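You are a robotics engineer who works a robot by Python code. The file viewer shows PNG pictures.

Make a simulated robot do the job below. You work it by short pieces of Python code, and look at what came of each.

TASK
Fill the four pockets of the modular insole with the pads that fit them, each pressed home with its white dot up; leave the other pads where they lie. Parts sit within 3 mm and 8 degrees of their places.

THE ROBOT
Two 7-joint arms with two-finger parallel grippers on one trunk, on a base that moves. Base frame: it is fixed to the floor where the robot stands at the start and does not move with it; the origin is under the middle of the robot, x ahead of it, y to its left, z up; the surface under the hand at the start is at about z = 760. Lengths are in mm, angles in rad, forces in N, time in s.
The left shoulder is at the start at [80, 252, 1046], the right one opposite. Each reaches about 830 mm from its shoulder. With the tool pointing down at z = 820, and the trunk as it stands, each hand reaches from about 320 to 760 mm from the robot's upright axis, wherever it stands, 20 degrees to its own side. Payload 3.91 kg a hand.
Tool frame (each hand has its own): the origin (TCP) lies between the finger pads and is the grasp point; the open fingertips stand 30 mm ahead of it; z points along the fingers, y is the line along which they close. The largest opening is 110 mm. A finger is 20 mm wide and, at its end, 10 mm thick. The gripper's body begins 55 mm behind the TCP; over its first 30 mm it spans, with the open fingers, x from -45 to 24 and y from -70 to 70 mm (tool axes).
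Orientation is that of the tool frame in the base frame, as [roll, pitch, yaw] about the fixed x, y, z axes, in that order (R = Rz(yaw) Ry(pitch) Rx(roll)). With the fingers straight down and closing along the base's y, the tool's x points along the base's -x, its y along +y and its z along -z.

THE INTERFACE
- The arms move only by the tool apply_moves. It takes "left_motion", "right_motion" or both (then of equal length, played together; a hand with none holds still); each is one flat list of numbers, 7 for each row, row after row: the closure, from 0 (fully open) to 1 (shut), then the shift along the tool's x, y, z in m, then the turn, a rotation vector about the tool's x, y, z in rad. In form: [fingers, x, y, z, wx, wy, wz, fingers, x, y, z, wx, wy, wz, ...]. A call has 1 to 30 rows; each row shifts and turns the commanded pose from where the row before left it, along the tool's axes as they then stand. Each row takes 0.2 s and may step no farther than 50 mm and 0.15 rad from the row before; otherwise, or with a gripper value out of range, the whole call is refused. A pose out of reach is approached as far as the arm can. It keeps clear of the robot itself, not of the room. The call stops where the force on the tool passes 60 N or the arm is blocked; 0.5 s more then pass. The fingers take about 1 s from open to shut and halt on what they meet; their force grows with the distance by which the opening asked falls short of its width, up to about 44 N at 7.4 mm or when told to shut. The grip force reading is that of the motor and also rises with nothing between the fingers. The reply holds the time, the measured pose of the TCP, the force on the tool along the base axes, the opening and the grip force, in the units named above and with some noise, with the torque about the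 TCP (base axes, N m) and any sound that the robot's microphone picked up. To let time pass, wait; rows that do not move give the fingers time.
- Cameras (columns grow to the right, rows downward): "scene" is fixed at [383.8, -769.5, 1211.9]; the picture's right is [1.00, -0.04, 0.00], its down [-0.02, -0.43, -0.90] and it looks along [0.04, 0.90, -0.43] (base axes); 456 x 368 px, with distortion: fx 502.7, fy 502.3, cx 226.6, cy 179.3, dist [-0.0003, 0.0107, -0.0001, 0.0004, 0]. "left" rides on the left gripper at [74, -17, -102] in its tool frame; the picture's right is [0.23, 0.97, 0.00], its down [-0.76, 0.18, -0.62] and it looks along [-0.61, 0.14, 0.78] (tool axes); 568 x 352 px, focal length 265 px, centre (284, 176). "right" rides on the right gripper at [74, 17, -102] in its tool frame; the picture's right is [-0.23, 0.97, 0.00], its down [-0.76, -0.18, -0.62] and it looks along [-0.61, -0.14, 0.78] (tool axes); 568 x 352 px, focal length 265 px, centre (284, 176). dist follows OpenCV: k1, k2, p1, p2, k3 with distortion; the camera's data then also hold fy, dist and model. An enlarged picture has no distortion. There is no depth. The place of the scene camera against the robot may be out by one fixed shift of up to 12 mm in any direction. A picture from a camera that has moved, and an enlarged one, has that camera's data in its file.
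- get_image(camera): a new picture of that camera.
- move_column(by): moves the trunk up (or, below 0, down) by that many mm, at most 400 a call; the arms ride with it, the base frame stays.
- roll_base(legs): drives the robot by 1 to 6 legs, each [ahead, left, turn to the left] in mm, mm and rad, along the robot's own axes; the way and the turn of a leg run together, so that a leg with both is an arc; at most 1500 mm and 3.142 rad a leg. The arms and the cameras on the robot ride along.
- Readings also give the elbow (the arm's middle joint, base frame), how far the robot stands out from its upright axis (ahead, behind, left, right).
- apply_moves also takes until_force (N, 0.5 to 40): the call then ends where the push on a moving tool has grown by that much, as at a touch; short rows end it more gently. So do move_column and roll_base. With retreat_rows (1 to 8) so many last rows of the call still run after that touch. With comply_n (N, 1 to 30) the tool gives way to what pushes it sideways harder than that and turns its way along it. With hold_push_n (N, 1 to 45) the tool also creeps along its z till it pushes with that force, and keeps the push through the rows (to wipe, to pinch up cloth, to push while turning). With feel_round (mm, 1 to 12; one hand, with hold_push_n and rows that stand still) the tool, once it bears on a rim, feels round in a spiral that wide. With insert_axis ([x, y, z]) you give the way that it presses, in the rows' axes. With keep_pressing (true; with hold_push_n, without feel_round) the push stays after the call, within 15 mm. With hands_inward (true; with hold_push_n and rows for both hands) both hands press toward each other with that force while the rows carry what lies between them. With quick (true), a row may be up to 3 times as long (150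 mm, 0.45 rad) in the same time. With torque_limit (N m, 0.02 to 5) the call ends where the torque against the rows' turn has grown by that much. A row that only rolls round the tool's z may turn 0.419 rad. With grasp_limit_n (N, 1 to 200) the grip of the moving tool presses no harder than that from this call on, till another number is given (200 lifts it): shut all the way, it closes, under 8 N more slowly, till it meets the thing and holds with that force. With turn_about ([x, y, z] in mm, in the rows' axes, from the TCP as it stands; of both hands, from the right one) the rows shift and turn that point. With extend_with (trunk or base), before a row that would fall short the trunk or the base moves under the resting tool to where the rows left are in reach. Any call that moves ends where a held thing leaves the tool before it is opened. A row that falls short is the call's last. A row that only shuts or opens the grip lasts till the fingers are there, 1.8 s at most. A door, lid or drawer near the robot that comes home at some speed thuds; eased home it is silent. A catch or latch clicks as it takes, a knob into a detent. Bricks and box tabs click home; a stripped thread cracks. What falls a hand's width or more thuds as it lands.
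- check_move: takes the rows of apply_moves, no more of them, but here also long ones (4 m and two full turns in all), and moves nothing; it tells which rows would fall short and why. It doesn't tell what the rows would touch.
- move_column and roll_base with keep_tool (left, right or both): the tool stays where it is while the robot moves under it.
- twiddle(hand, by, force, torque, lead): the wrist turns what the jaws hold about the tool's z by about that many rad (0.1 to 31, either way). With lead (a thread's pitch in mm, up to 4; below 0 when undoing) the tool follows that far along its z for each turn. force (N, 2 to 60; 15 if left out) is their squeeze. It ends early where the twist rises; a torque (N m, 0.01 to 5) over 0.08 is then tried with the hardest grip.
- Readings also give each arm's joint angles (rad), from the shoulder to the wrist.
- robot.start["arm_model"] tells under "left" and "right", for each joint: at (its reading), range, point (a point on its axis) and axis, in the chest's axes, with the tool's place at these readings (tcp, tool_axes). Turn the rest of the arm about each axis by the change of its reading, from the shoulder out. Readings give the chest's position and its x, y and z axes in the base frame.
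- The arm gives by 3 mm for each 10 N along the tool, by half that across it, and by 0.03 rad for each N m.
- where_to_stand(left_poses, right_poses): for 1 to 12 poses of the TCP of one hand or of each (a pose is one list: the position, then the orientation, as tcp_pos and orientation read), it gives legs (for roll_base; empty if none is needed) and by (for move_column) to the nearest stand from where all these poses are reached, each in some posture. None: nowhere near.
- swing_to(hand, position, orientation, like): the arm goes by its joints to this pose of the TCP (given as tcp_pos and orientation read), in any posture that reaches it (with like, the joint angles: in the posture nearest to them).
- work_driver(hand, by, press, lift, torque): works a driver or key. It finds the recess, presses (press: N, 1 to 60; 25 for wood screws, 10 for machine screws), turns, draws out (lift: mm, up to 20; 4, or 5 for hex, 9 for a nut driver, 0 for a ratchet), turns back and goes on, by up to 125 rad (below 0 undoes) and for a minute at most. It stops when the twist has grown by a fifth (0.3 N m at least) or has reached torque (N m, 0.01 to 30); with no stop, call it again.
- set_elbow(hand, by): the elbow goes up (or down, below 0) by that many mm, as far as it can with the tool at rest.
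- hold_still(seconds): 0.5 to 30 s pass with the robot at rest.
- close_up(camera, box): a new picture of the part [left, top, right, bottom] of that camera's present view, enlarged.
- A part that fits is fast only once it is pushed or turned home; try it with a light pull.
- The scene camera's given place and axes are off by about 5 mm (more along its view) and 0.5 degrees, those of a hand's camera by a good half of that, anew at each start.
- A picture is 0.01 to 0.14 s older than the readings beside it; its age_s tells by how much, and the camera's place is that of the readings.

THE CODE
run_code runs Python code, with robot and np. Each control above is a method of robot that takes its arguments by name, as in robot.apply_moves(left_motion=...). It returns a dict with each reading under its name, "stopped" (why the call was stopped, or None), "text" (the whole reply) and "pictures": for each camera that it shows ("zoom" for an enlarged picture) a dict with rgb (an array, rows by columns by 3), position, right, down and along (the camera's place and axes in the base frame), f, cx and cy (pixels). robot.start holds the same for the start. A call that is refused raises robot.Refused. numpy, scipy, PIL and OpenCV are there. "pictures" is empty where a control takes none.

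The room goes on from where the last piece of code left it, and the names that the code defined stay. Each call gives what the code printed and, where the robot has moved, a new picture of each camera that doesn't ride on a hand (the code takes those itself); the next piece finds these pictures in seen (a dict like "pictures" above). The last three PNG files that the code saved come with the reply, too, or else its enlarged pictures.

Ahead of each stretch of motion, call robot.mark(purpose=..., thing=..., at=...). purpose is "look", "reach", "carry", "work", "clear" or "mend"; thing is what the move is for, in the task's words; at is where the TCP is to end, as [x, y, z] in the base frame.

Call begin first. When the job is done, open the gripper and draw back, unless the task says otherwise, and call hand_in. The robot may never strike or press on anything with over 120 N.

Request:
begin()

```text
The code runs in /workdir/runs/start0.
t: 0.0
left_tcp_pos: [485.9, 106.6, 1060.7]
left_orientation: [-3.141, -0.002, -3.139]
left_wrist_force: [-0.3, -0.3, -0.2]
left_wrist_torque: [-0.02, 0.03, 0.01]
left_finger_gap: 110.0
left_gripper_force: 0.0
left_joint angles: [2.335, 0.428, -1.187, 1.648, 1.794, -2.011, 1.306]
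left_elbow: [388.1, 363.4, 1113.7]
right_tcp_pos: [415.2, -277.6, 1065.1]
right_orientation: [3.141, 0.0, 3.139]
right_wrist_force: [0.4, 0.2, -0.3]
right_wrist_torque: [0.03, -0.01, -0.01]
right_finger_gap: 110.3
right_gripper_force: 0.1
right_joint angles: [0.255, 2.342, 0.679, 2.002, 2.318, -1.456, 0.778]
right_elbow: [179.6, -478.2, 1272.8]
trunk travel left (down, up): [-307.0, 207.0]
robot x, y, heading: [-2.6, -2.5, 0.0]
stands out: [533.0, 314.0, 438.0, 558.0]
chest position: [63.9, 0.5, 1057.2]
chest axes: [[0.8366, 0.0, -0.5478], [0.0, 1.0, 0.0], [0.5478, 0.0, 0.8366]]
at 0 s; pictures: scene
```

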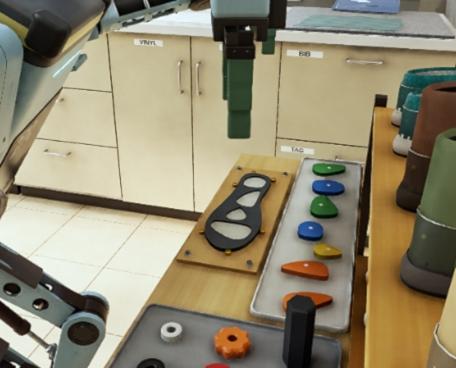

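```python
from PIL import Image
import json
def save(p,name,scale=1):
    im=Image.fromarray(np.asarray(p['rgb']).astype(np.uint8))
    if scale!=1: im=im.resize((int(im.width*scale),int(im.height*scale)),Image.LANCZOS)
    im.save(name)
def info(p): return {k:(v if k!='rgb' else v.shape) for k,v in p.items()}
print(robot.start.keys())
print(robot.start['arm_model'])
rl=robot.get_image(camera='left'); rr=robot.get_image(camera='right')
L0=rl['pictures']['left']; R0=rr['pictures']['right']
print(info(L0)); print(info(R0))
save(L0,'l0.png',2); save(R0,'r0.png',2)
z=robot.close_up(camera='scene',box=[170,140,380,330])
Z0=z['pictures']['zoom']; print(info(Z0)); save(Z0,'z0.png')
print(info(robot.start['pictures']['scene']))
```

```text
dict_keys(['stopped', 'text', 't', 'left_tcp_pos', 'left_orientation', 'left_wrist_force', 'left_wrist_torque', 'left_finger_gap', 'left_gripper_force', 'left_joint angles', 'left_elbow', 'right_tcp_pos', 'right_orientation', 'right_wrist_force', 'right_wrist_torque', 'right_finger_gap', 'right_gripper_force', 'right_joint angles', 'right_elbow', 'trunk travel left (down, up)', 'robot x, y, heading', 'stands out', 'chest position', 'chest axes', 'pictures', 'arm_model'])
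{'left': {'at': [2.33577, 0.42691, -1.18595, 1.64759, 1.79455, -2.0101, 1.30568], 'range': [[-1.15192, 2.96706], [-0.40143, 2.56563], [-2.56563, 2.56563], [0.03491, 2.51327], [-2.86234, 2.86234], [-2.00713, 2.00713], [-3.00197, 3.00197]], 'point': [[20.0, 182.0, 0.0], [20.0, 252.0, 0.0], [85.6, 293.3, 62.9], [239.1, 364.5, 225.9], [255.4, 289.1, 293.8], [248.4, 106.7, 395.4], [278.6, 106.7, 349.4]], 'axis': [[0.0, -1.0, 0.0], [-0.6925, 0.0, 0.7214], [-0.6567, -0.414, -0.6304], [0.754, -0.3417, -0.561], [0.0336, 0.873, -0.4866], [-0.807, -0.2635, -0.5285], [-0.5479, 0.0002, 0.8366]], 'slides': [False, False, False, False, False, False, False], 'tcp': [352.5, 106.7, 236.5], 'tool_axes': [[-0.8366, -0.0016, -0.5479], [-0.0012, 1.0, -0.001], [0.5479, -0.0002, -0.8366]]}, 'right': {'at': [0.25499, 2.34293, 0.67963, 2.00259, 2.31762, -1.45526, 0.77911], 'range': [[-1.15192, 2.96706], [-0.40143, 2.56563], [-2.56563, 2.56563], [0.03491, 2.51327], [-2.86234, 2.86234], [-2.00713, 2.00713], [-3.00197, 3.00197]], 'point': [[20.0, -182.0, 0.0], [20.0, -252.0, 0.0], [2.4, -323.5, 67.4], [-19.4, -477.3, 243.6], [48.1, -422.7, 298.6], [184.8, -276.8, 359.5], [215.0, -276.8, 313.5]], 'axis': [[0.0, -1.0, 0.0], [-0.9677, 0.0, -0.2522], [-0.176, -0.7164, 0.6751], [-0.7487, 0.5427, 0.3807], [0.6541, 0.698, 0.2913], [0.5876, -0.7115, 0.3855], [0.5485, 0.0, -0.8361]], 'slides': [False, False, False, False, False, False, False], 'tcp': [289.0, -276.8, 200.6], 'tool_axes': [[-0.8361, -0.0001, -0.5485], [-0.0001, 1.0, -0.0001], [0.5485, 0.0, -0.8361]]}}
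{'position': array([ 413.2,   89. , 1164. ]), 'right': array([-0.2276,  0.9738,  0.001 ]), 'down': array([0.7621, 0.1775, 0.6227]), 'along': array([ 0.6061,  0.1424, -0.7825]), 'f': 265.1, 'cx': 284.0, 'cy': 176.0, 'age_s': 0.036, 'rgb': (352, 568, 3)}
{'position': array([ 340.9, -259. , 1169.6]), 'right': array([2.267e-01, 9.740e-01, 3.000e-04]), 'down': array([ 0.7598, -0.177 ,  0.6256]), 'along': array([ 0.6094, -0.1416, -0.7802]), 'f': 265.1, 'cx': 284.0, 'cy': 176.0, 'age_s': 0.045, 'rgb': (352, 568, 3)}
{'position': array([ 383.8, -769.5, 1211.9]), 'right': array([ 0.9991, -0.0432,  0.    ]), 'down': array([-0.0186, -0.4303, -0.9025]), 'along': array([ 0.039 ,  0.9016, -0.4307]), 'f': 984.5, 'cx': 133.2, 'cy': 77.0, 'age_s': 0.078, 'rgb': (373, 456, 3)}
{'position': array([ 383.8, -769.5, 1211.9]), 'right': array([ 0.9991, -0.0432,  0.    ]), 'down': array([-0.0186, -0.4303, -0.9025]), 'along': array([ 0.039 ,  0.9016, -0.4307]), 'f': 502.7, 'cx': 226.6, 'cy': 179.3, 'fy': 502.3, 'dist': array([-0.0003,  0.0107, -0.0001,  0.0004,  0.    ]), 'model': 'radial', 'age_s': 0.078, 'rgb': (368, 456, 3)}
at 0 s; pictures: l0.png, r0.png, z0.png
```

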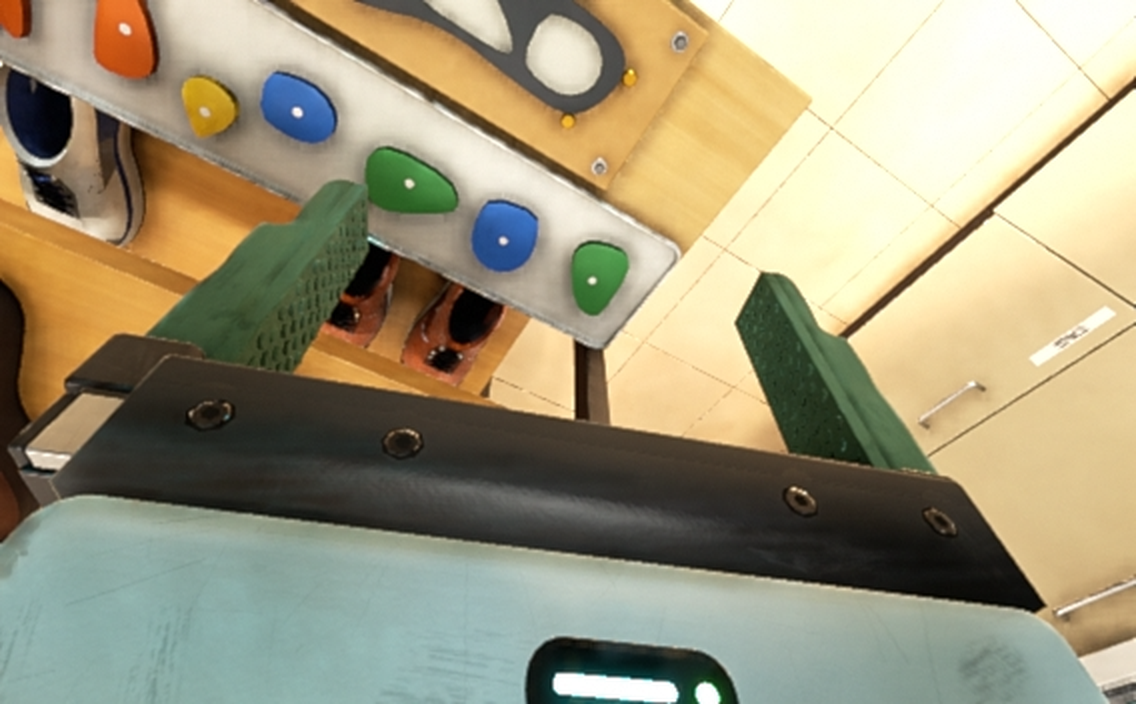

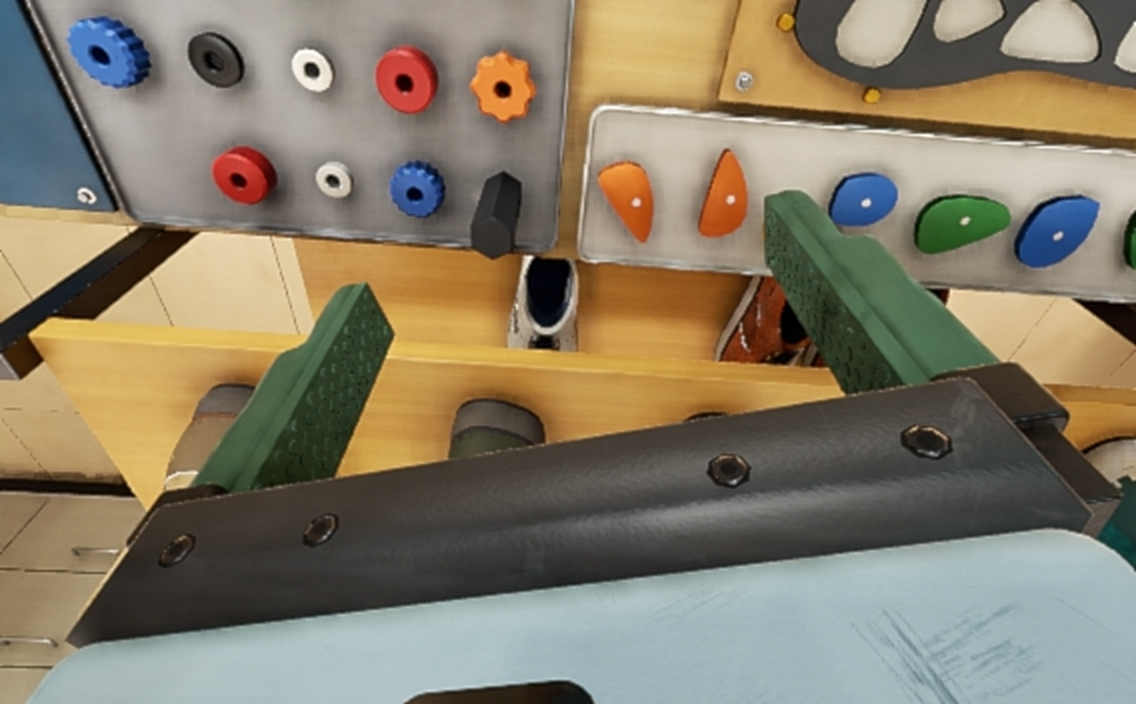

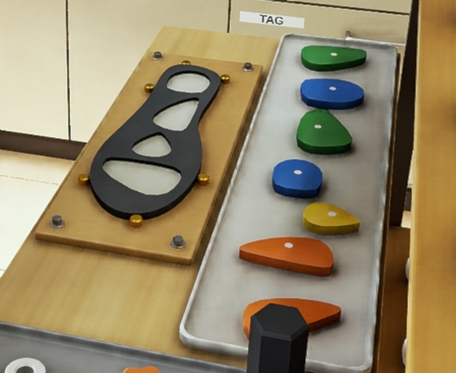

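```python
import cv2
def zoom(cam,box):
    return robot.close_up(camera=cam,box=list(box))['pictures']['zoom']
Za=zoom('scene',[195,165,275,230]); Zb=zoom('scene',[195,200,275,265]); Zc=zoom('scene',[285,155,365,220]); Zd=zoom('scene',[275,210,355,275]); Ze=zoom('scene',[268,250,348,315])
print(info(Za))
def tile(ps,name,s=1.5):
    ims=[cv2.resize(np.asarray(p['rgb']).astype(np.uint8),None,fx=s,fy=s,interpolation=cv2.INTER_CUBIC) for p in ps]
    H=max(i.shape[0] for i in ims)
    ims=[np.pad(i,((0,H-i.shape[0]),(0,4),(0,0))) for i in ims]
    Image.fromarray(np.hstack(ims)).save(name)
tile([Za,Zb],'a.png');tile([Zc,Zd],'b.png');tile([Ze],'c.png')
```

```text
{'position': array([ 383.8, -769.5, 1211.9]), 'right': array([ 0.9991, -0.0432,  0.    ]), 'down': array([-0.0186, -0.4303, -0.9025]), 'along': array([ 0.039 ,  0.9016, -0.4307]), 'f': 2866.5, 'cx': 180.0, 'cy': 82.1, 'age_s': 0.078, 'rgb': (373, 456, 3)}
at 0 s; pictures: a.png, b.png, c.png
```

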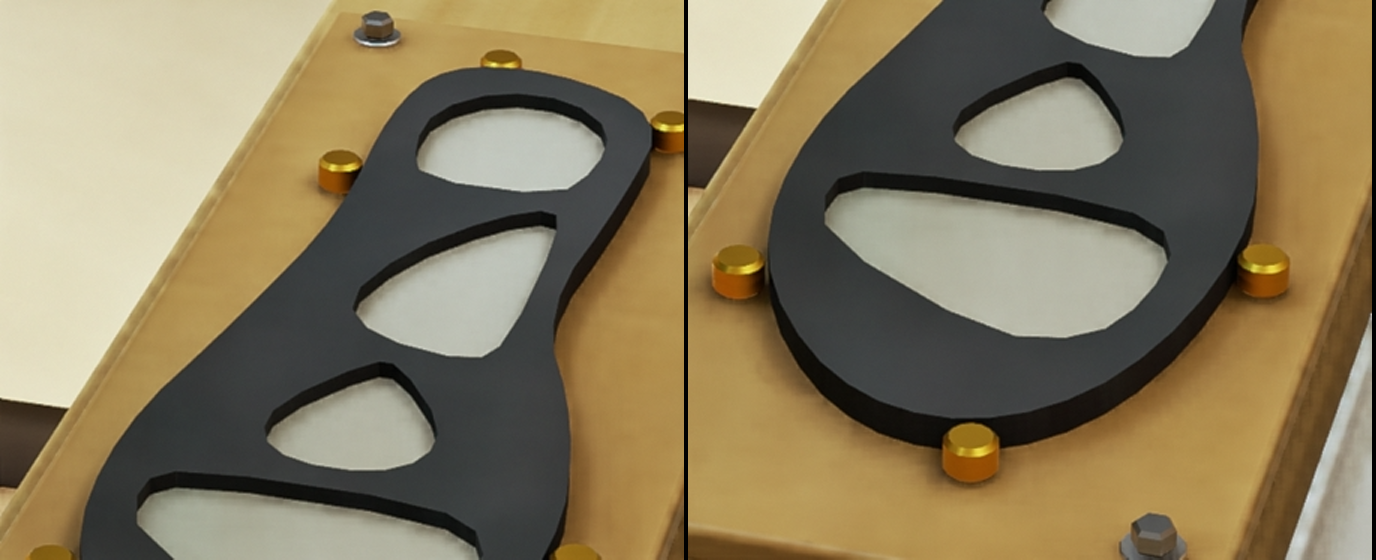

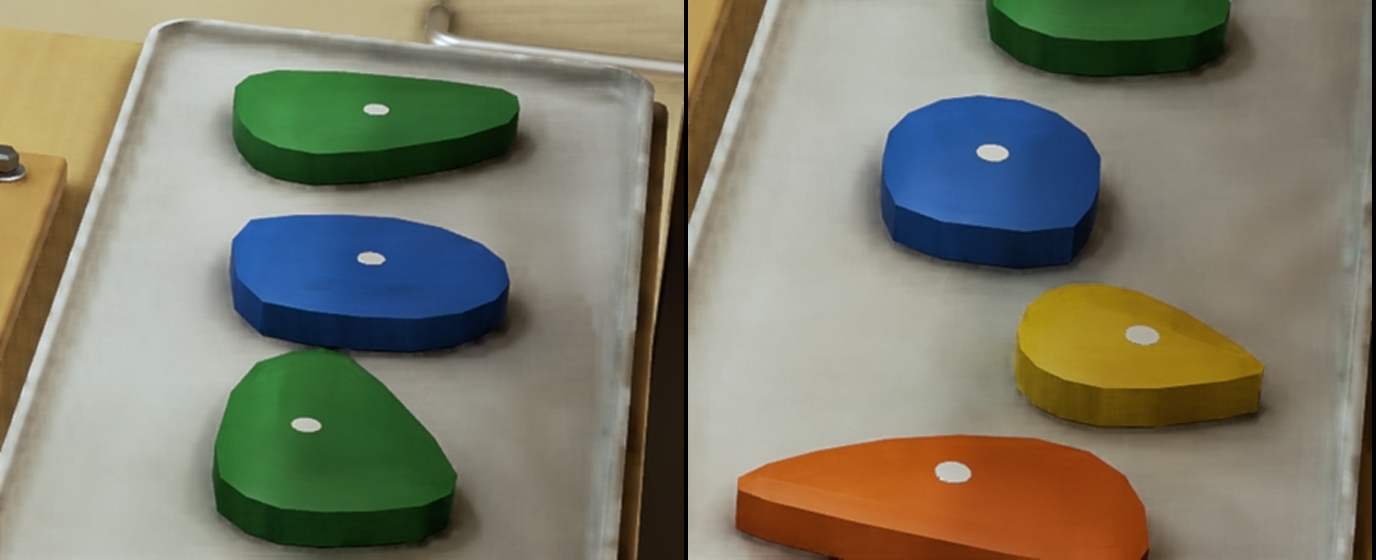

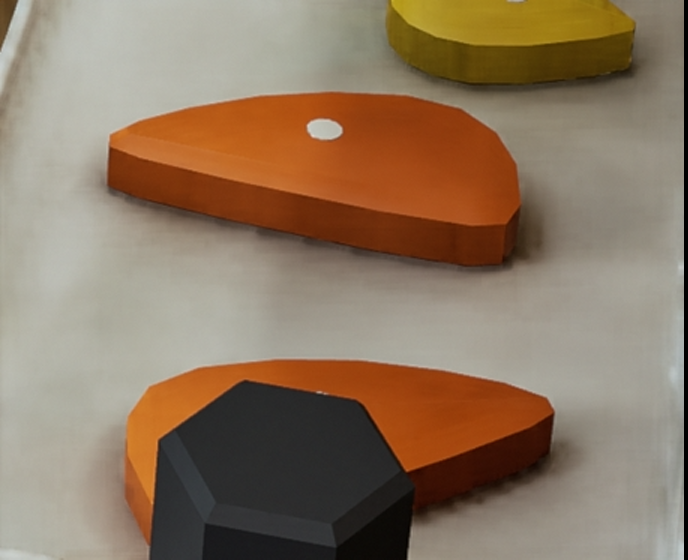

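```python
LZ=[zoom('left',b) for b in ([0,0,130,80],[110,20,240,100],[210,85,340,165],[195,0,325,80],[250,10,380,100])]
RZ=[zoom('right',b) for b in ([280,55,410,135],[400,70,530,150],[460,75,568,145],[360,0,490,80],[450,0,568,73])]
for p in LZ+RZ: print(p['f'],p['cx'],p['cy'],p['rgb'].shape,p['position'])
def grid(ps,name,n=2,s=1.2):
    ims=[cv2.resize(np.asarray(p['rgb'] if isinstance(p,dict) else p).astype(np.uint8),None,fx=s,fy=s,interpolation=cv2.INTER_CUBIC) for p in ps]
    H=max(i.shape[0] for i in ims);W=max(i.shape[1] for i in ims)
    ims=[np.pad(i,((0,H-i.shape[0]),(0,W-i.shape[1]),(0,0))) for i in ims]
    while len(ims)%n: ims.append(np.zeros_like(ims[0]))
    Image.fromarray(np.vstack([np.hstack(ims[i:i+n]) for i in range(0,len(ims),n)])).save(name)
grid(LZ,'a.png',s=1);grid(RZ,'b.png',s=1)
```

```text
1158.4 1240.9 769.0 (352, 568, 3) [ 413.2   89.  1164. ]
1158.4 760.2 682.8 (352, 568, 3) [ 413.2   89.  1164. ]
1158.4 323.3 398.8 (352, 568, 3) [ 413.2   89.  1164. ]
1158.4 388.9 769.0 (352, 568, 3) [ 413.2   89.  1164. ]
1037.0 162.8 649.2 (352, 568, 3) [ 413.2   89.  1164. ]
1158.4 17.5 529.9 (352, 568, 3) [ 340.9 -259.  1169.6]
1158.4 -506.8 464.4 (352, 568, 3) [ 340.9 -259.  1169.6]
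1333.3 -860.1 507.9 (352, 568, 3) [ 340.9 -259.  1169.6]
1158.4 -332.1 769.0 (352, 568, 3) [ 340.9 -259.  1169.6]
1276.3 -799.1 847.2 (352, 568, 3) [ 340.9 -259.  1169.6]
at 0 s; pictures: a.png, b.png
```

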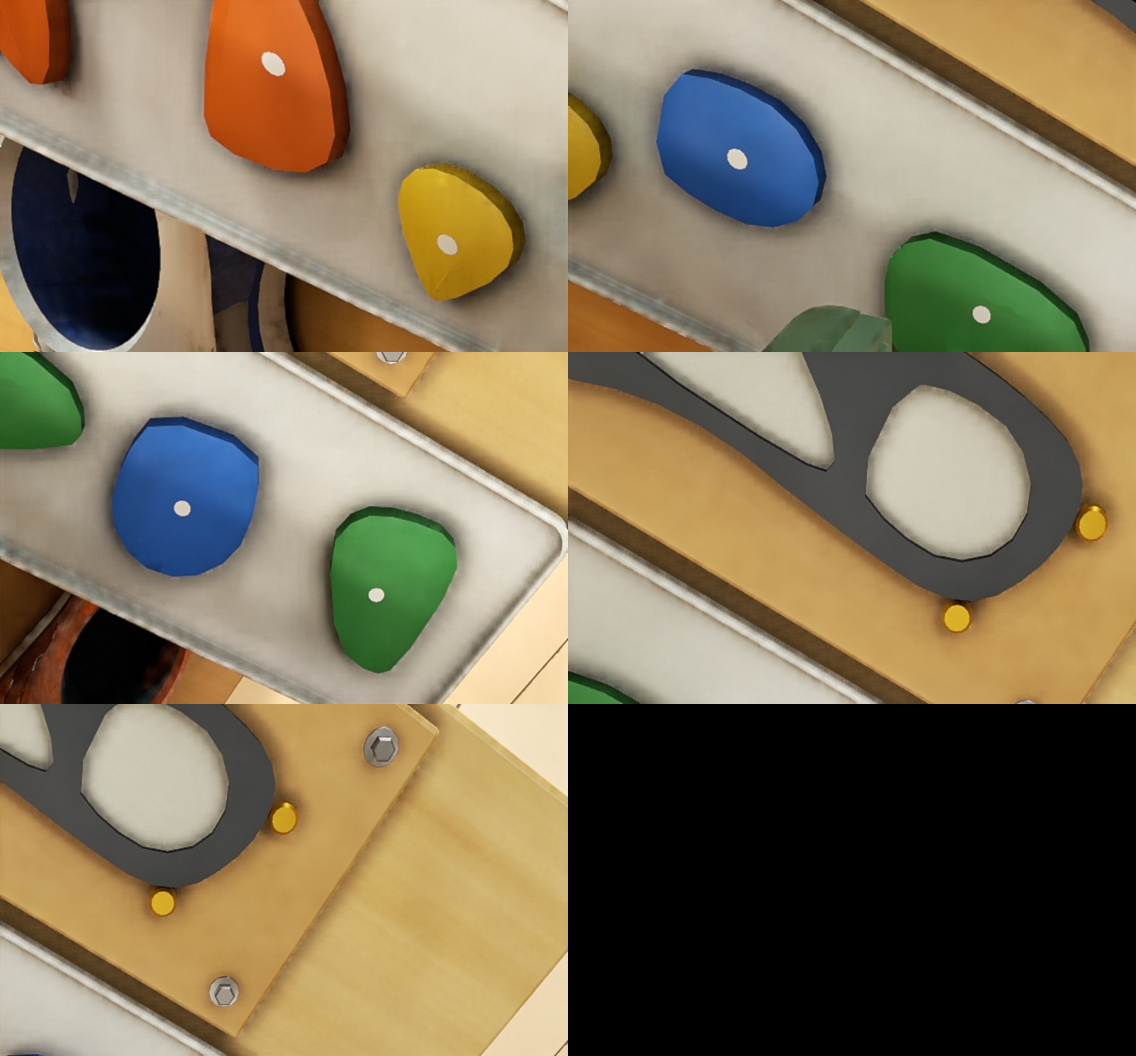

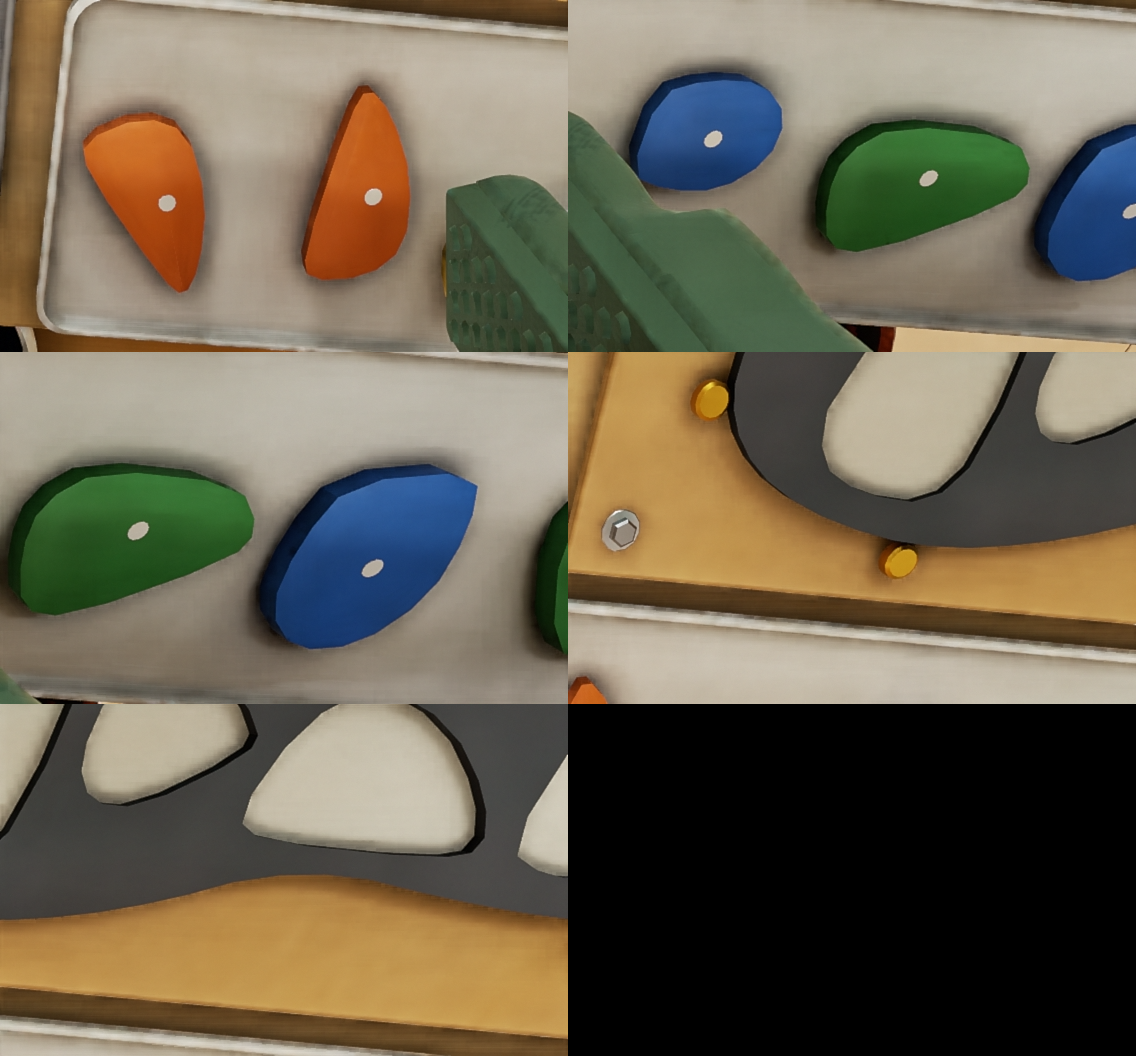

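```python
from scipy import ndimage as ndi
from scipy.spatial.transform import Rotation as Rot
from scipy.optimize import least_squares
np.set_printoptions(precision=2,suppress=True,linewidth=150)
def ray(p,u,v):
    d=p['along']+p['right']*(u-p['cx'])/p['f']+p['down']*(v-p['cy'])/p.get('fy',p['f'])
    return np.array(p['position'],float),d/np.linalg.norm(d)
def proj(p,X):
    d=np.asarray(X,float)-p['position']; z=d@p['along']
    return np.stack([p['cx']+p['f']*(d@p['right'])/z,p['cy']+p.get('fy',p['f'])*(d@p['down'])/z],-1)
def onz(p,uv,z):
    uv=np.atleast_2d(np.asarray(uv,float))
    d=p['along']+np.outer((uv[:,0]-p['cx'])/p['f'],p['right'])+np.outer((uv[:,1]-p['cy'])/p.get('fy',p['f']),p['down'])
    return p['position']+d*((z-p['position'][2])/d[:,2])[:,None]
def tri(obs):
    A=np.zeros((3,3));b=np.zeros(3);rs=[]
    for p,uv in obs:
        o,d=ray(p,*uv);M=np.eye(3)-np.outer(d,d);A+=M;b+=M@o;rs.append((o,M))
    X=np.linalg.solve(A,b)
    return X,[round(float(np.linalg.norm(M@(X-o))),2) for o,M in rs]
def satmask(p,t=110):
    hsv=cv2.cvtColor(np.asarray(p['rgb']).astype(np.uint8),cv2.COLOR_RGB2HSV)
    return hsv[...,1]>t
def dots(p):
    m=satmask(p); h=ndi.binary_fill_holes(m)&~m
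    lab,n=ndi.label(h); out=[]
    for i in range(1,n+1):
        k=lab==i
        if 30<k.sum()<3000 and p['rgb'][k].mean()>150:
            c=ndi.center_of_mass(k); out.append((round(c[1],1),round(c[0],1),int(k.sum())))
    return out
for n,p in zip(['L0','L1','L2','R0','R1','R2','Zc','Zd','Ze'],LZ[:3]+RZ[:3]+[Zc,Zd,Ze]): print(n,dots(p))
```

```text
L0 [(np.float64(272.9), np.float64(63.3), 400), (np.float64(447.0), np.float64(244.2), 288)]
L1 [(np.float64(168.7), np.float64(158.6), 363), (np.float64(413.1), np.float64(314.0), 291)]
L2 [(np.float64(181.8), np.float64(156.0), 237), (np.float64(375.9), np.float64(242.5), 216)]
R0 [(np.float64(372.9), np.float64(196.4), 223), (np.float64(166.7), np.float64(202.5), 220)]
R1 [(np.float64(144.8), np.float64(138.7), 266), (np.float64(360.2), np.float64(178.0), 249)]
R2 [(np.float64(137.7), np.float64(178.3), 318), (np.float64(372.1), np.float64(215.9), 300)]
Zc [(np.float64(250.4), np.float64(72.6), 137), (np.float64(21.5), np.float64(91.1), 161), (np.float64(247.0), np.float64(172.0), 142), (np.float64(203.8), np.float64(282.9), 192)]
Zd [(np.float64(202.6), np.float64(101.4), 216), (np.float64(302.5), np.float64(223.0), 229), (np.float64(176.2), np.float64(314.5), 275)]
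Ze [(np.float64(215.9), np.float64(85.7), 268)]
at 0 s; pictures: none, as the robot has not moved
```

```python
D={'O2':[(LZ[0],(272.9,63.3)),(RZ[0],(372.9,196.4)),(Ze,(215.9,85.7))],
'Y':[(LZ[0],(447,244.2)),(Zd,(302.5,223))],
'B1':[(LZ[1],(168.7,158.6)),(RZ[1],(144.8,138.7)),(Zd,(202.6,101.4))],
'G1':[(LZ[1],(413.1,314)),(RZ[1],(360.2,178)),(Zc,(203.8,282.9))],
'B2':[(LZ[2],(181.8,156)),(RZ[2],(372.1,215.9)),(Zc,(247,172))],
'G2':[(LZ[2],(375.9,242.5)),(Zc,(250.4,72.6))]}
for k,o in D.items():
    print(k,tri(o), tri(o[:2]) if len(o)==3 else '')
print('peg heel end',tri([(LZ[3],(524,171)),(Za,(501/1.5,59/1.5))]))
print('peg heel side',tri([(LZ[3],(389,265)),(Za,(671/1.5,120/1.5))]))
print('peg toe',tri([(RZ[3],(143,48)),(Zb,((971-688)/1.5,437/1.5))]))
print('peg toe side',tri([(RZ[3],(332,211)),(Zb,((1263-688)/1.5,256/1.5))]))
def rect(ps,z,x0,x1,y0,y1,s=4):
    # top view: columns = -y , rows = -x
    ys=y1-np.arange(int((y1-y0)*s))/s; xs=x1-np.arange(int((x1-x0)*s))/s
    X,Y=np.meshgrid(xs,ys,indexing='ij'); P=np.stack([X,Y,np.full_like(X,z)],-1)
    out=np.zeros(X.shape+(3,),np.uint8)
    for p in ps:
        uv=proj(p,P).astype(np.float32); h,w=p['rgb'].shape[:2]
        im=cv2.remap(np.asarray(p['rgb']).astype(np.uint8),uv[...,0],uv[...,1],cv2.INTER_CUBIC)
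        ok=(uv[...,0]>1)&(uv[...,0]<w-2)&(uv[...,1]>1)&(uv[...,1]<h-2)
        out[ok]=im[ok]
    return out
a=rect([Z0,Za,Zb,Zc,Zd,Ze],778,360,640,-280,200,2.8)
b=rect([L0]+LZ,775,360,640,-280,200,2.8)
c=rect([R0]+RZ,775,360,640,-280,200,2.8)
for n,i in zip('abc',(a,b,c)): Image.fromarray(i).save(n+'.png')
```

```text
O2 (array([ 524.82, -170.89,  782.42]), [3.96, 4.48, 2.88]) (array([ 527.09, -173.12,  774.89]), [2.75, 2.75])
Y (array([ 564.83, -128.03,  783.06]), [2.4, 2.4]) 
B1 (array([551.06, -69.94, 783.42]), [3.97, 4.8, 3.43]) (array([553.8 , -70.84, 775.23]), [2.68, 2.68])
G1 (array([583.79,   6.41, 784.21]), [4.08, 4.79, 3.75]) (array([586.96,   6.74, 775.68]), [2.7, 2.7])
B2 (array([613.87,  80.87, 785.17]), [4.26, 4.79, 4.07]) (array([617.67,  82.62, 776.08]), [2.74, 2.74])
G2 (array([630.75, 159.78, 788.49]), [3.41, 3.41]) 
peg heel end (array([476.89, 144.58, 790.7 ]), [0.73, 0.73])
peg heel side (array([512.27, 112.2 , 789.28]), [1.38, 1.38])
peg toe (array([ 413.97, -140.73,  793.39]), [0.74, 0.74])
peg toe side (array([470.32, -84.89, 794.52]), [0.08, 0.08])
at 0 s; pictures: a.png, b.png, c.png
```

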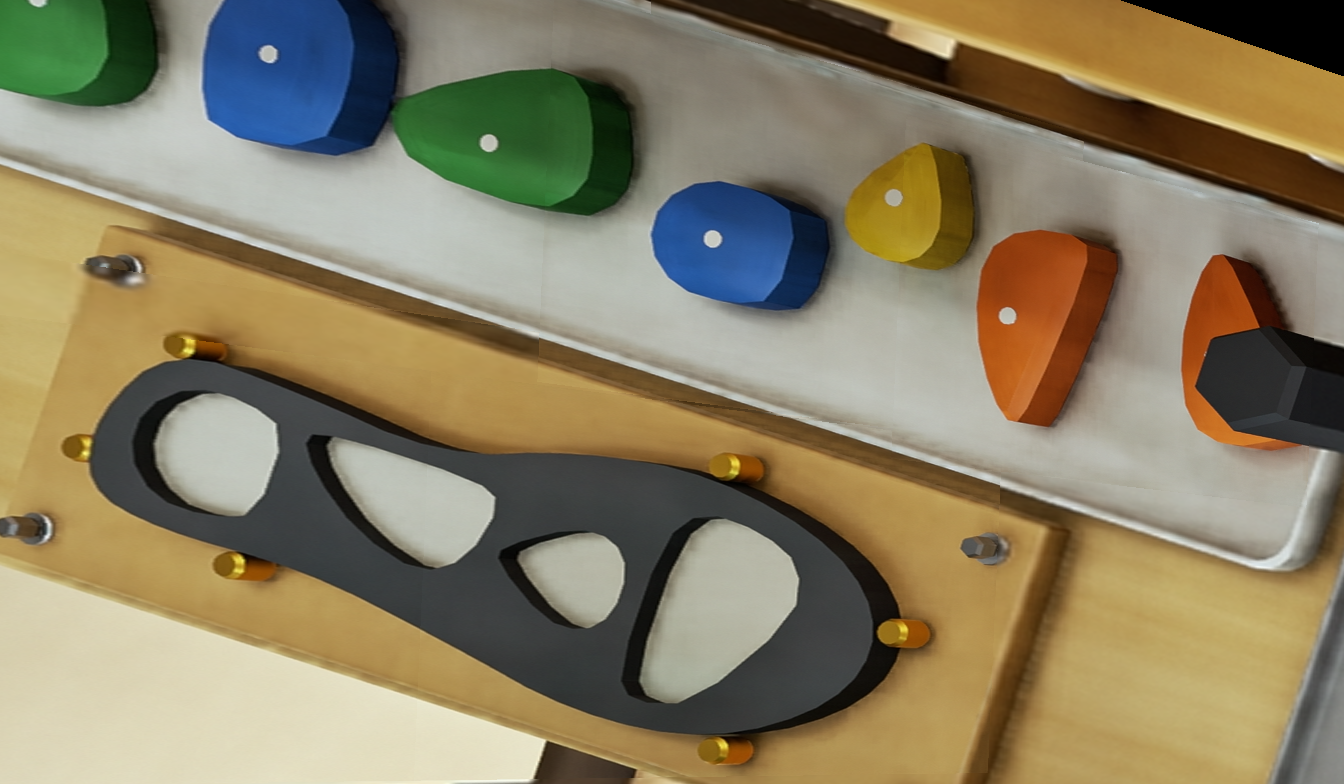

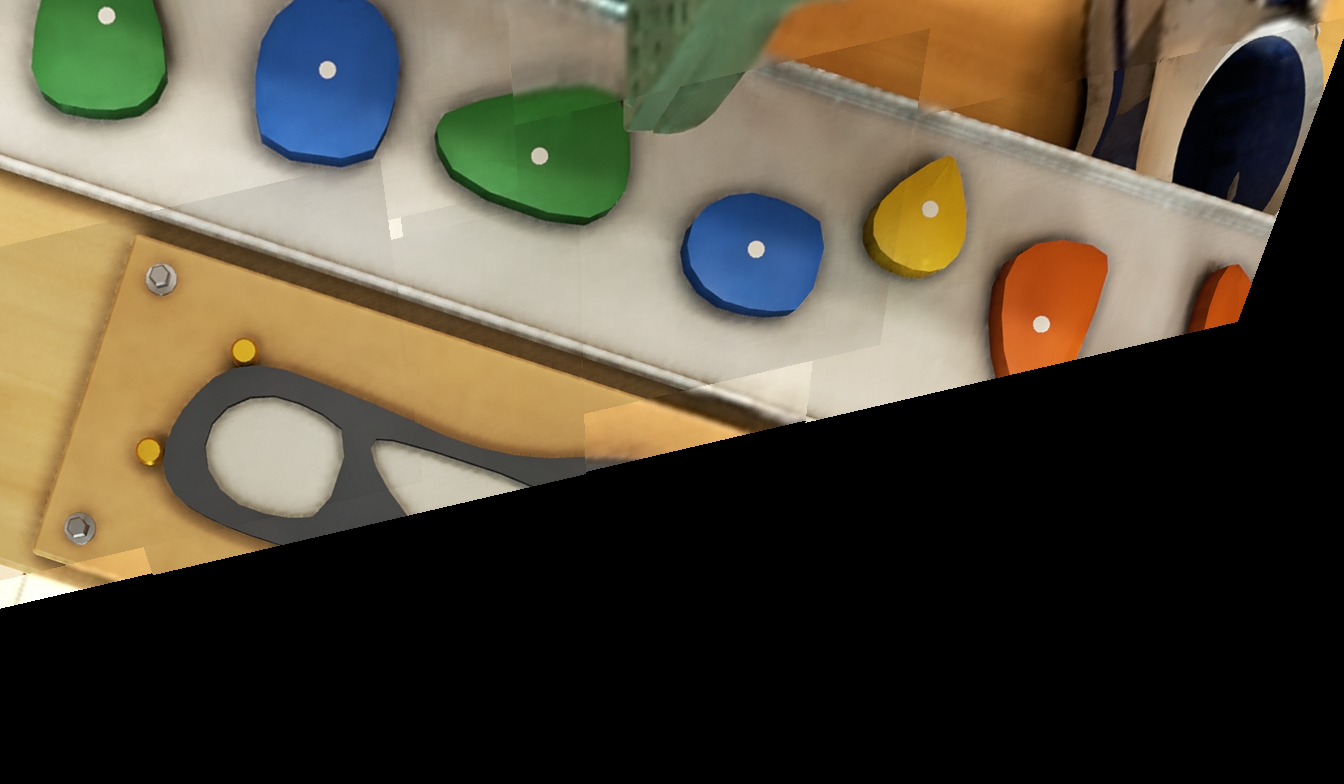

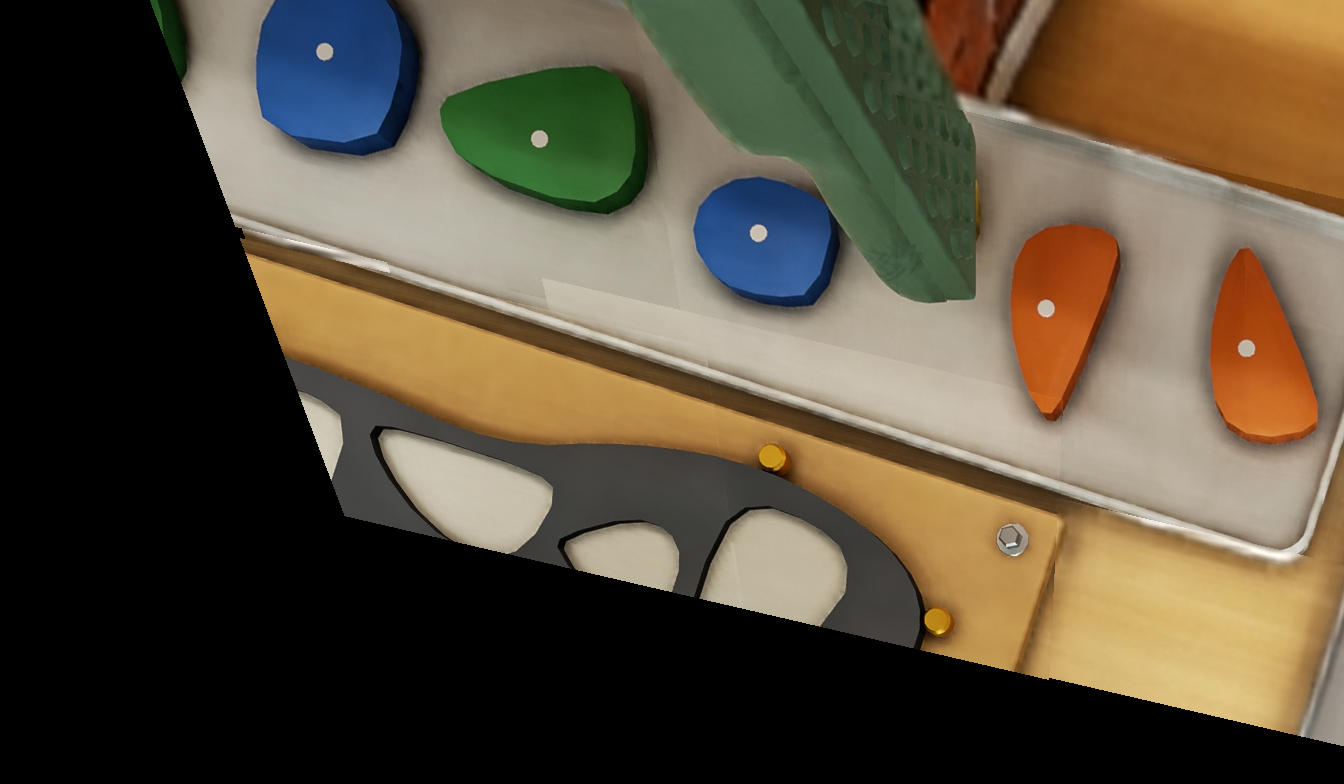

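```python
S0=robot.start['pictures']['scene']
def zoom_at(cam,base,X,w):
    u,v=proj(base,np.array(X,float)); H,W=base['rgb'].shape[:2]; h=w*H/W
    l=min(max(u-w/2,0),W-w); t=min(max(v-h/2,0),H-h)
    return zoom(cam,[int(round(l)),int(round(t)),int(round(l+w)),int(round(t+h))])
C0={'O1':(513,-247,772),'O2':(527,-175,772),'Y':(563,-128,772),'B1':(553,-70,772),'G1':(587,7,772),'B2':(617,82,772),'G2':(636,162,772)}
PL={k:zoom_at('left',L0,C0[k],95) for k in ['O2','Y','B1','G1','B2','G2']}
PR={k:zoom_at('right',R0,C0[k],95) for k in ['O1','O2','B1','G1','B2']}
PS={k:zoom_at('scene',S0,np.array(C0[k])+[0,0,10],76) for k in C0}
for nm,P in (('L',PL),('R',PR),('S',PS)):
    for k,p in P.items(): print(nm,k,[(float(a),float(b),c) for a,b,c in dots(p)])
ims=[]
for P,dz in ((PL,0),(PR,0)):
    for k,p in P.items():
        x,y,z=C0[k]; im=rect([p],771,x-45,x+45,y-45,y+45,4).copy(); cv2.putText(im,k,(5,25),0,0.9,(0,0,0),2); ims.append(im)
grid(ims,'a.png',n=4,s=1)
HS=zoom('scene',[260,285,360,366]); HR=zoom('right',[200,75,295,134])
grid([HS,HR],'b.png',s=1)
```

```text
L O2 [(289.8, 86.5, 745), (527.8, 333.8, 544)]
L Y [(535.4, 185.3, 636), (259.2, 184.6, 545)]
L B1 [(279.0, 173.3, 647)]
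L G1 [(284.6, 170.9, 506)]
L B2 [(290.8, 175.7, 408)]
L G2 [(21.9, 59.2, 403), (287.4, 177.4, 375)]
R O1 [(294.0, 188.8, 406)]
R O2 [(295.1, 189.1, 407), (13.7, 197.6, 405)]
R B1 [(282.0, 193.8, 468)]
R G1 [(289.7, 193.8, 436)]
R B2 [(57.5, 152.1, 441), (335.8, 196.5, 409)]
S O1 []
S O2 [(348.2, 68.7, 259), (215.2, 164.9, 302)]
S Y [(141.6, 52.1, 235), (246.4, 180.2, 255), (113.7, 276.3, 301)]
S B1 [(286.4, 29.4, 205), (225.3, 169.1, 239), (329.9, 297.1, 252)]
S G1 [(266.1, 51.0, 147), (220.3, 167.7, 210), (159.1, 307.7, 233)]
S B2 [(227.6, 60.9, 155), (224.0, 165.5, 154), (178.6, 282.3, 211)]
S G2 [(227.8, 168.8, 155), (224.2, 273.4, 158)]
at 0 s; pictures: a.png, b.png
```

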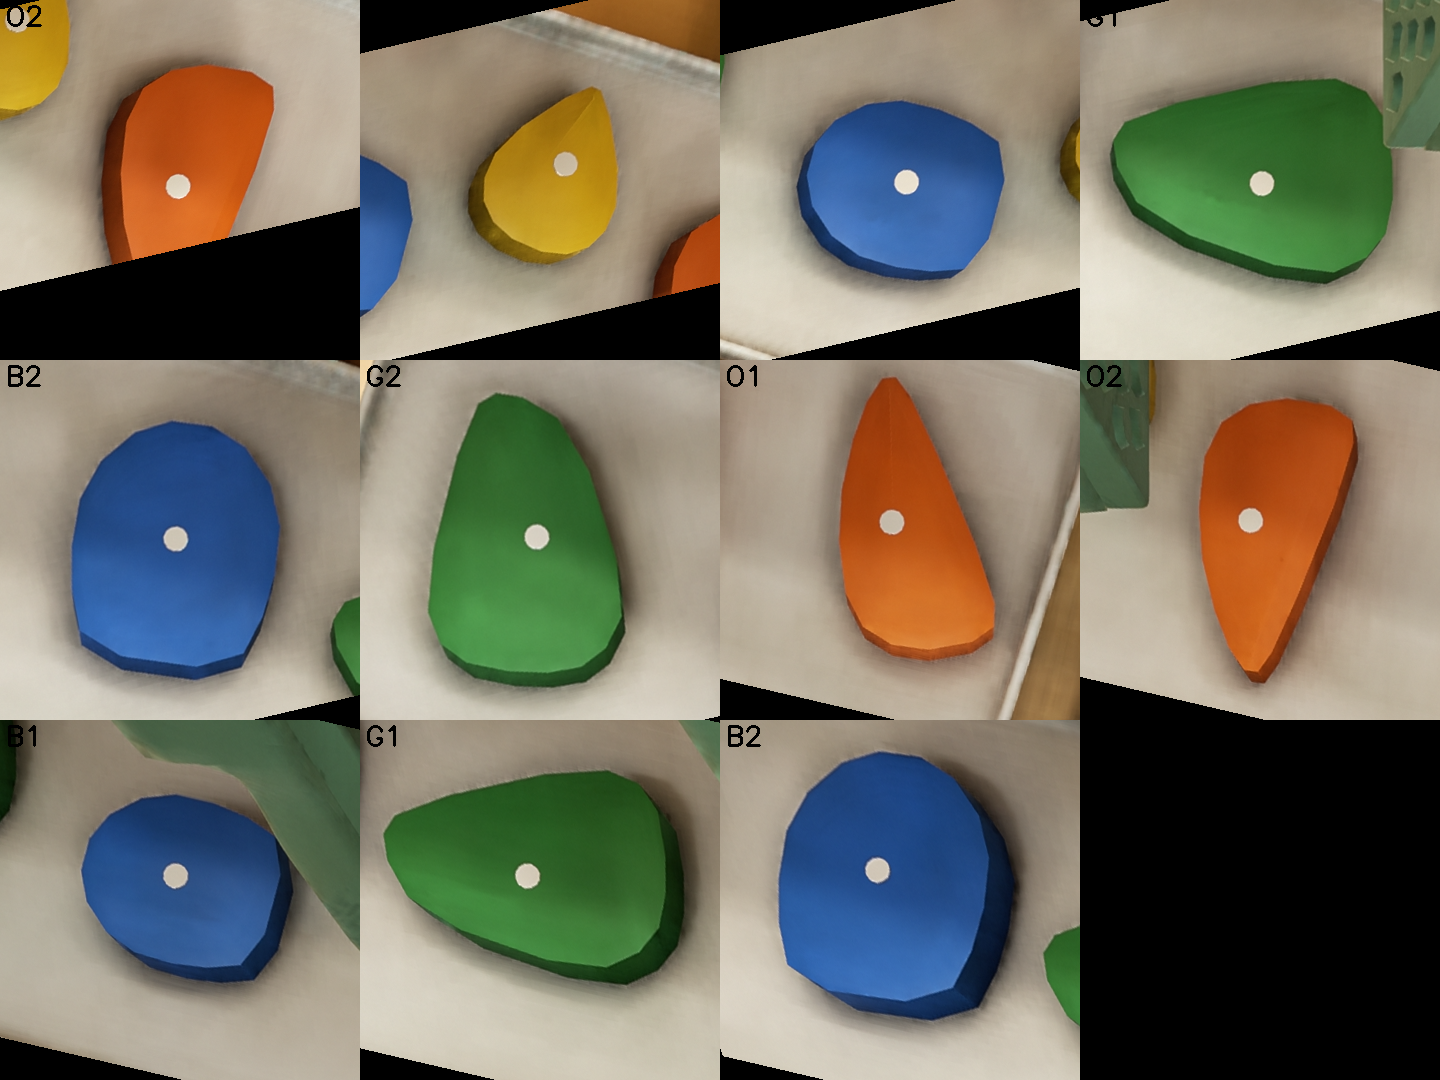

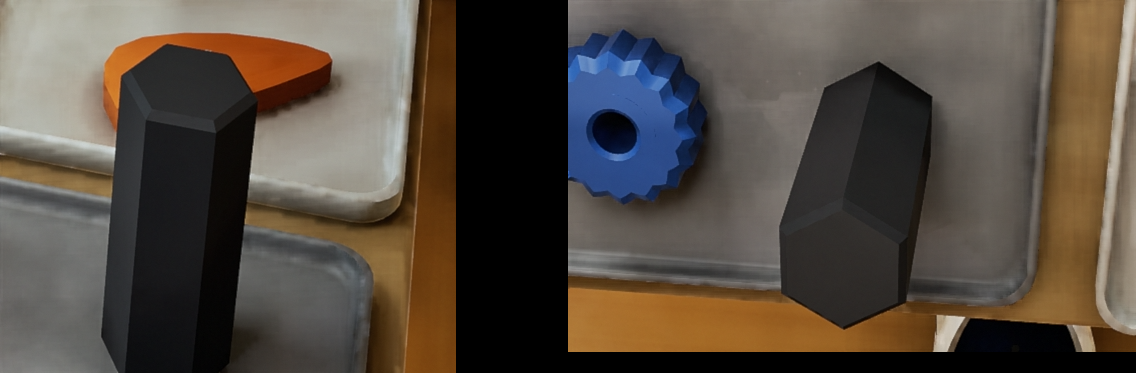

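```python
IS={'heel':zoom('scene',[216,152,292,213]),'mid':zoom('scene',[205,177,281,238]),'fore':zoom('scene',[194,200,270,261]),'low':zoom('scene',[180,215,256,276])}
IL={'heel':zoom('left',[232,2,327,61]),'b':zoom('left',[266,35,361,94]),'c':zoom('left',[266,5,361,64])}
IR={'toe':zoom('right',[362,0,457,59]),'mid':zoom('right',[412,0,507,59]),'arch':zoom('right',[473,0,568,59])}
grid(list(IS.values()),'a.png',s=1.5); grid(list(IL.values())+list(IR.values()),'b.png',s=1)
```

```text
at 0 s; pictures: a.png, b.png
```

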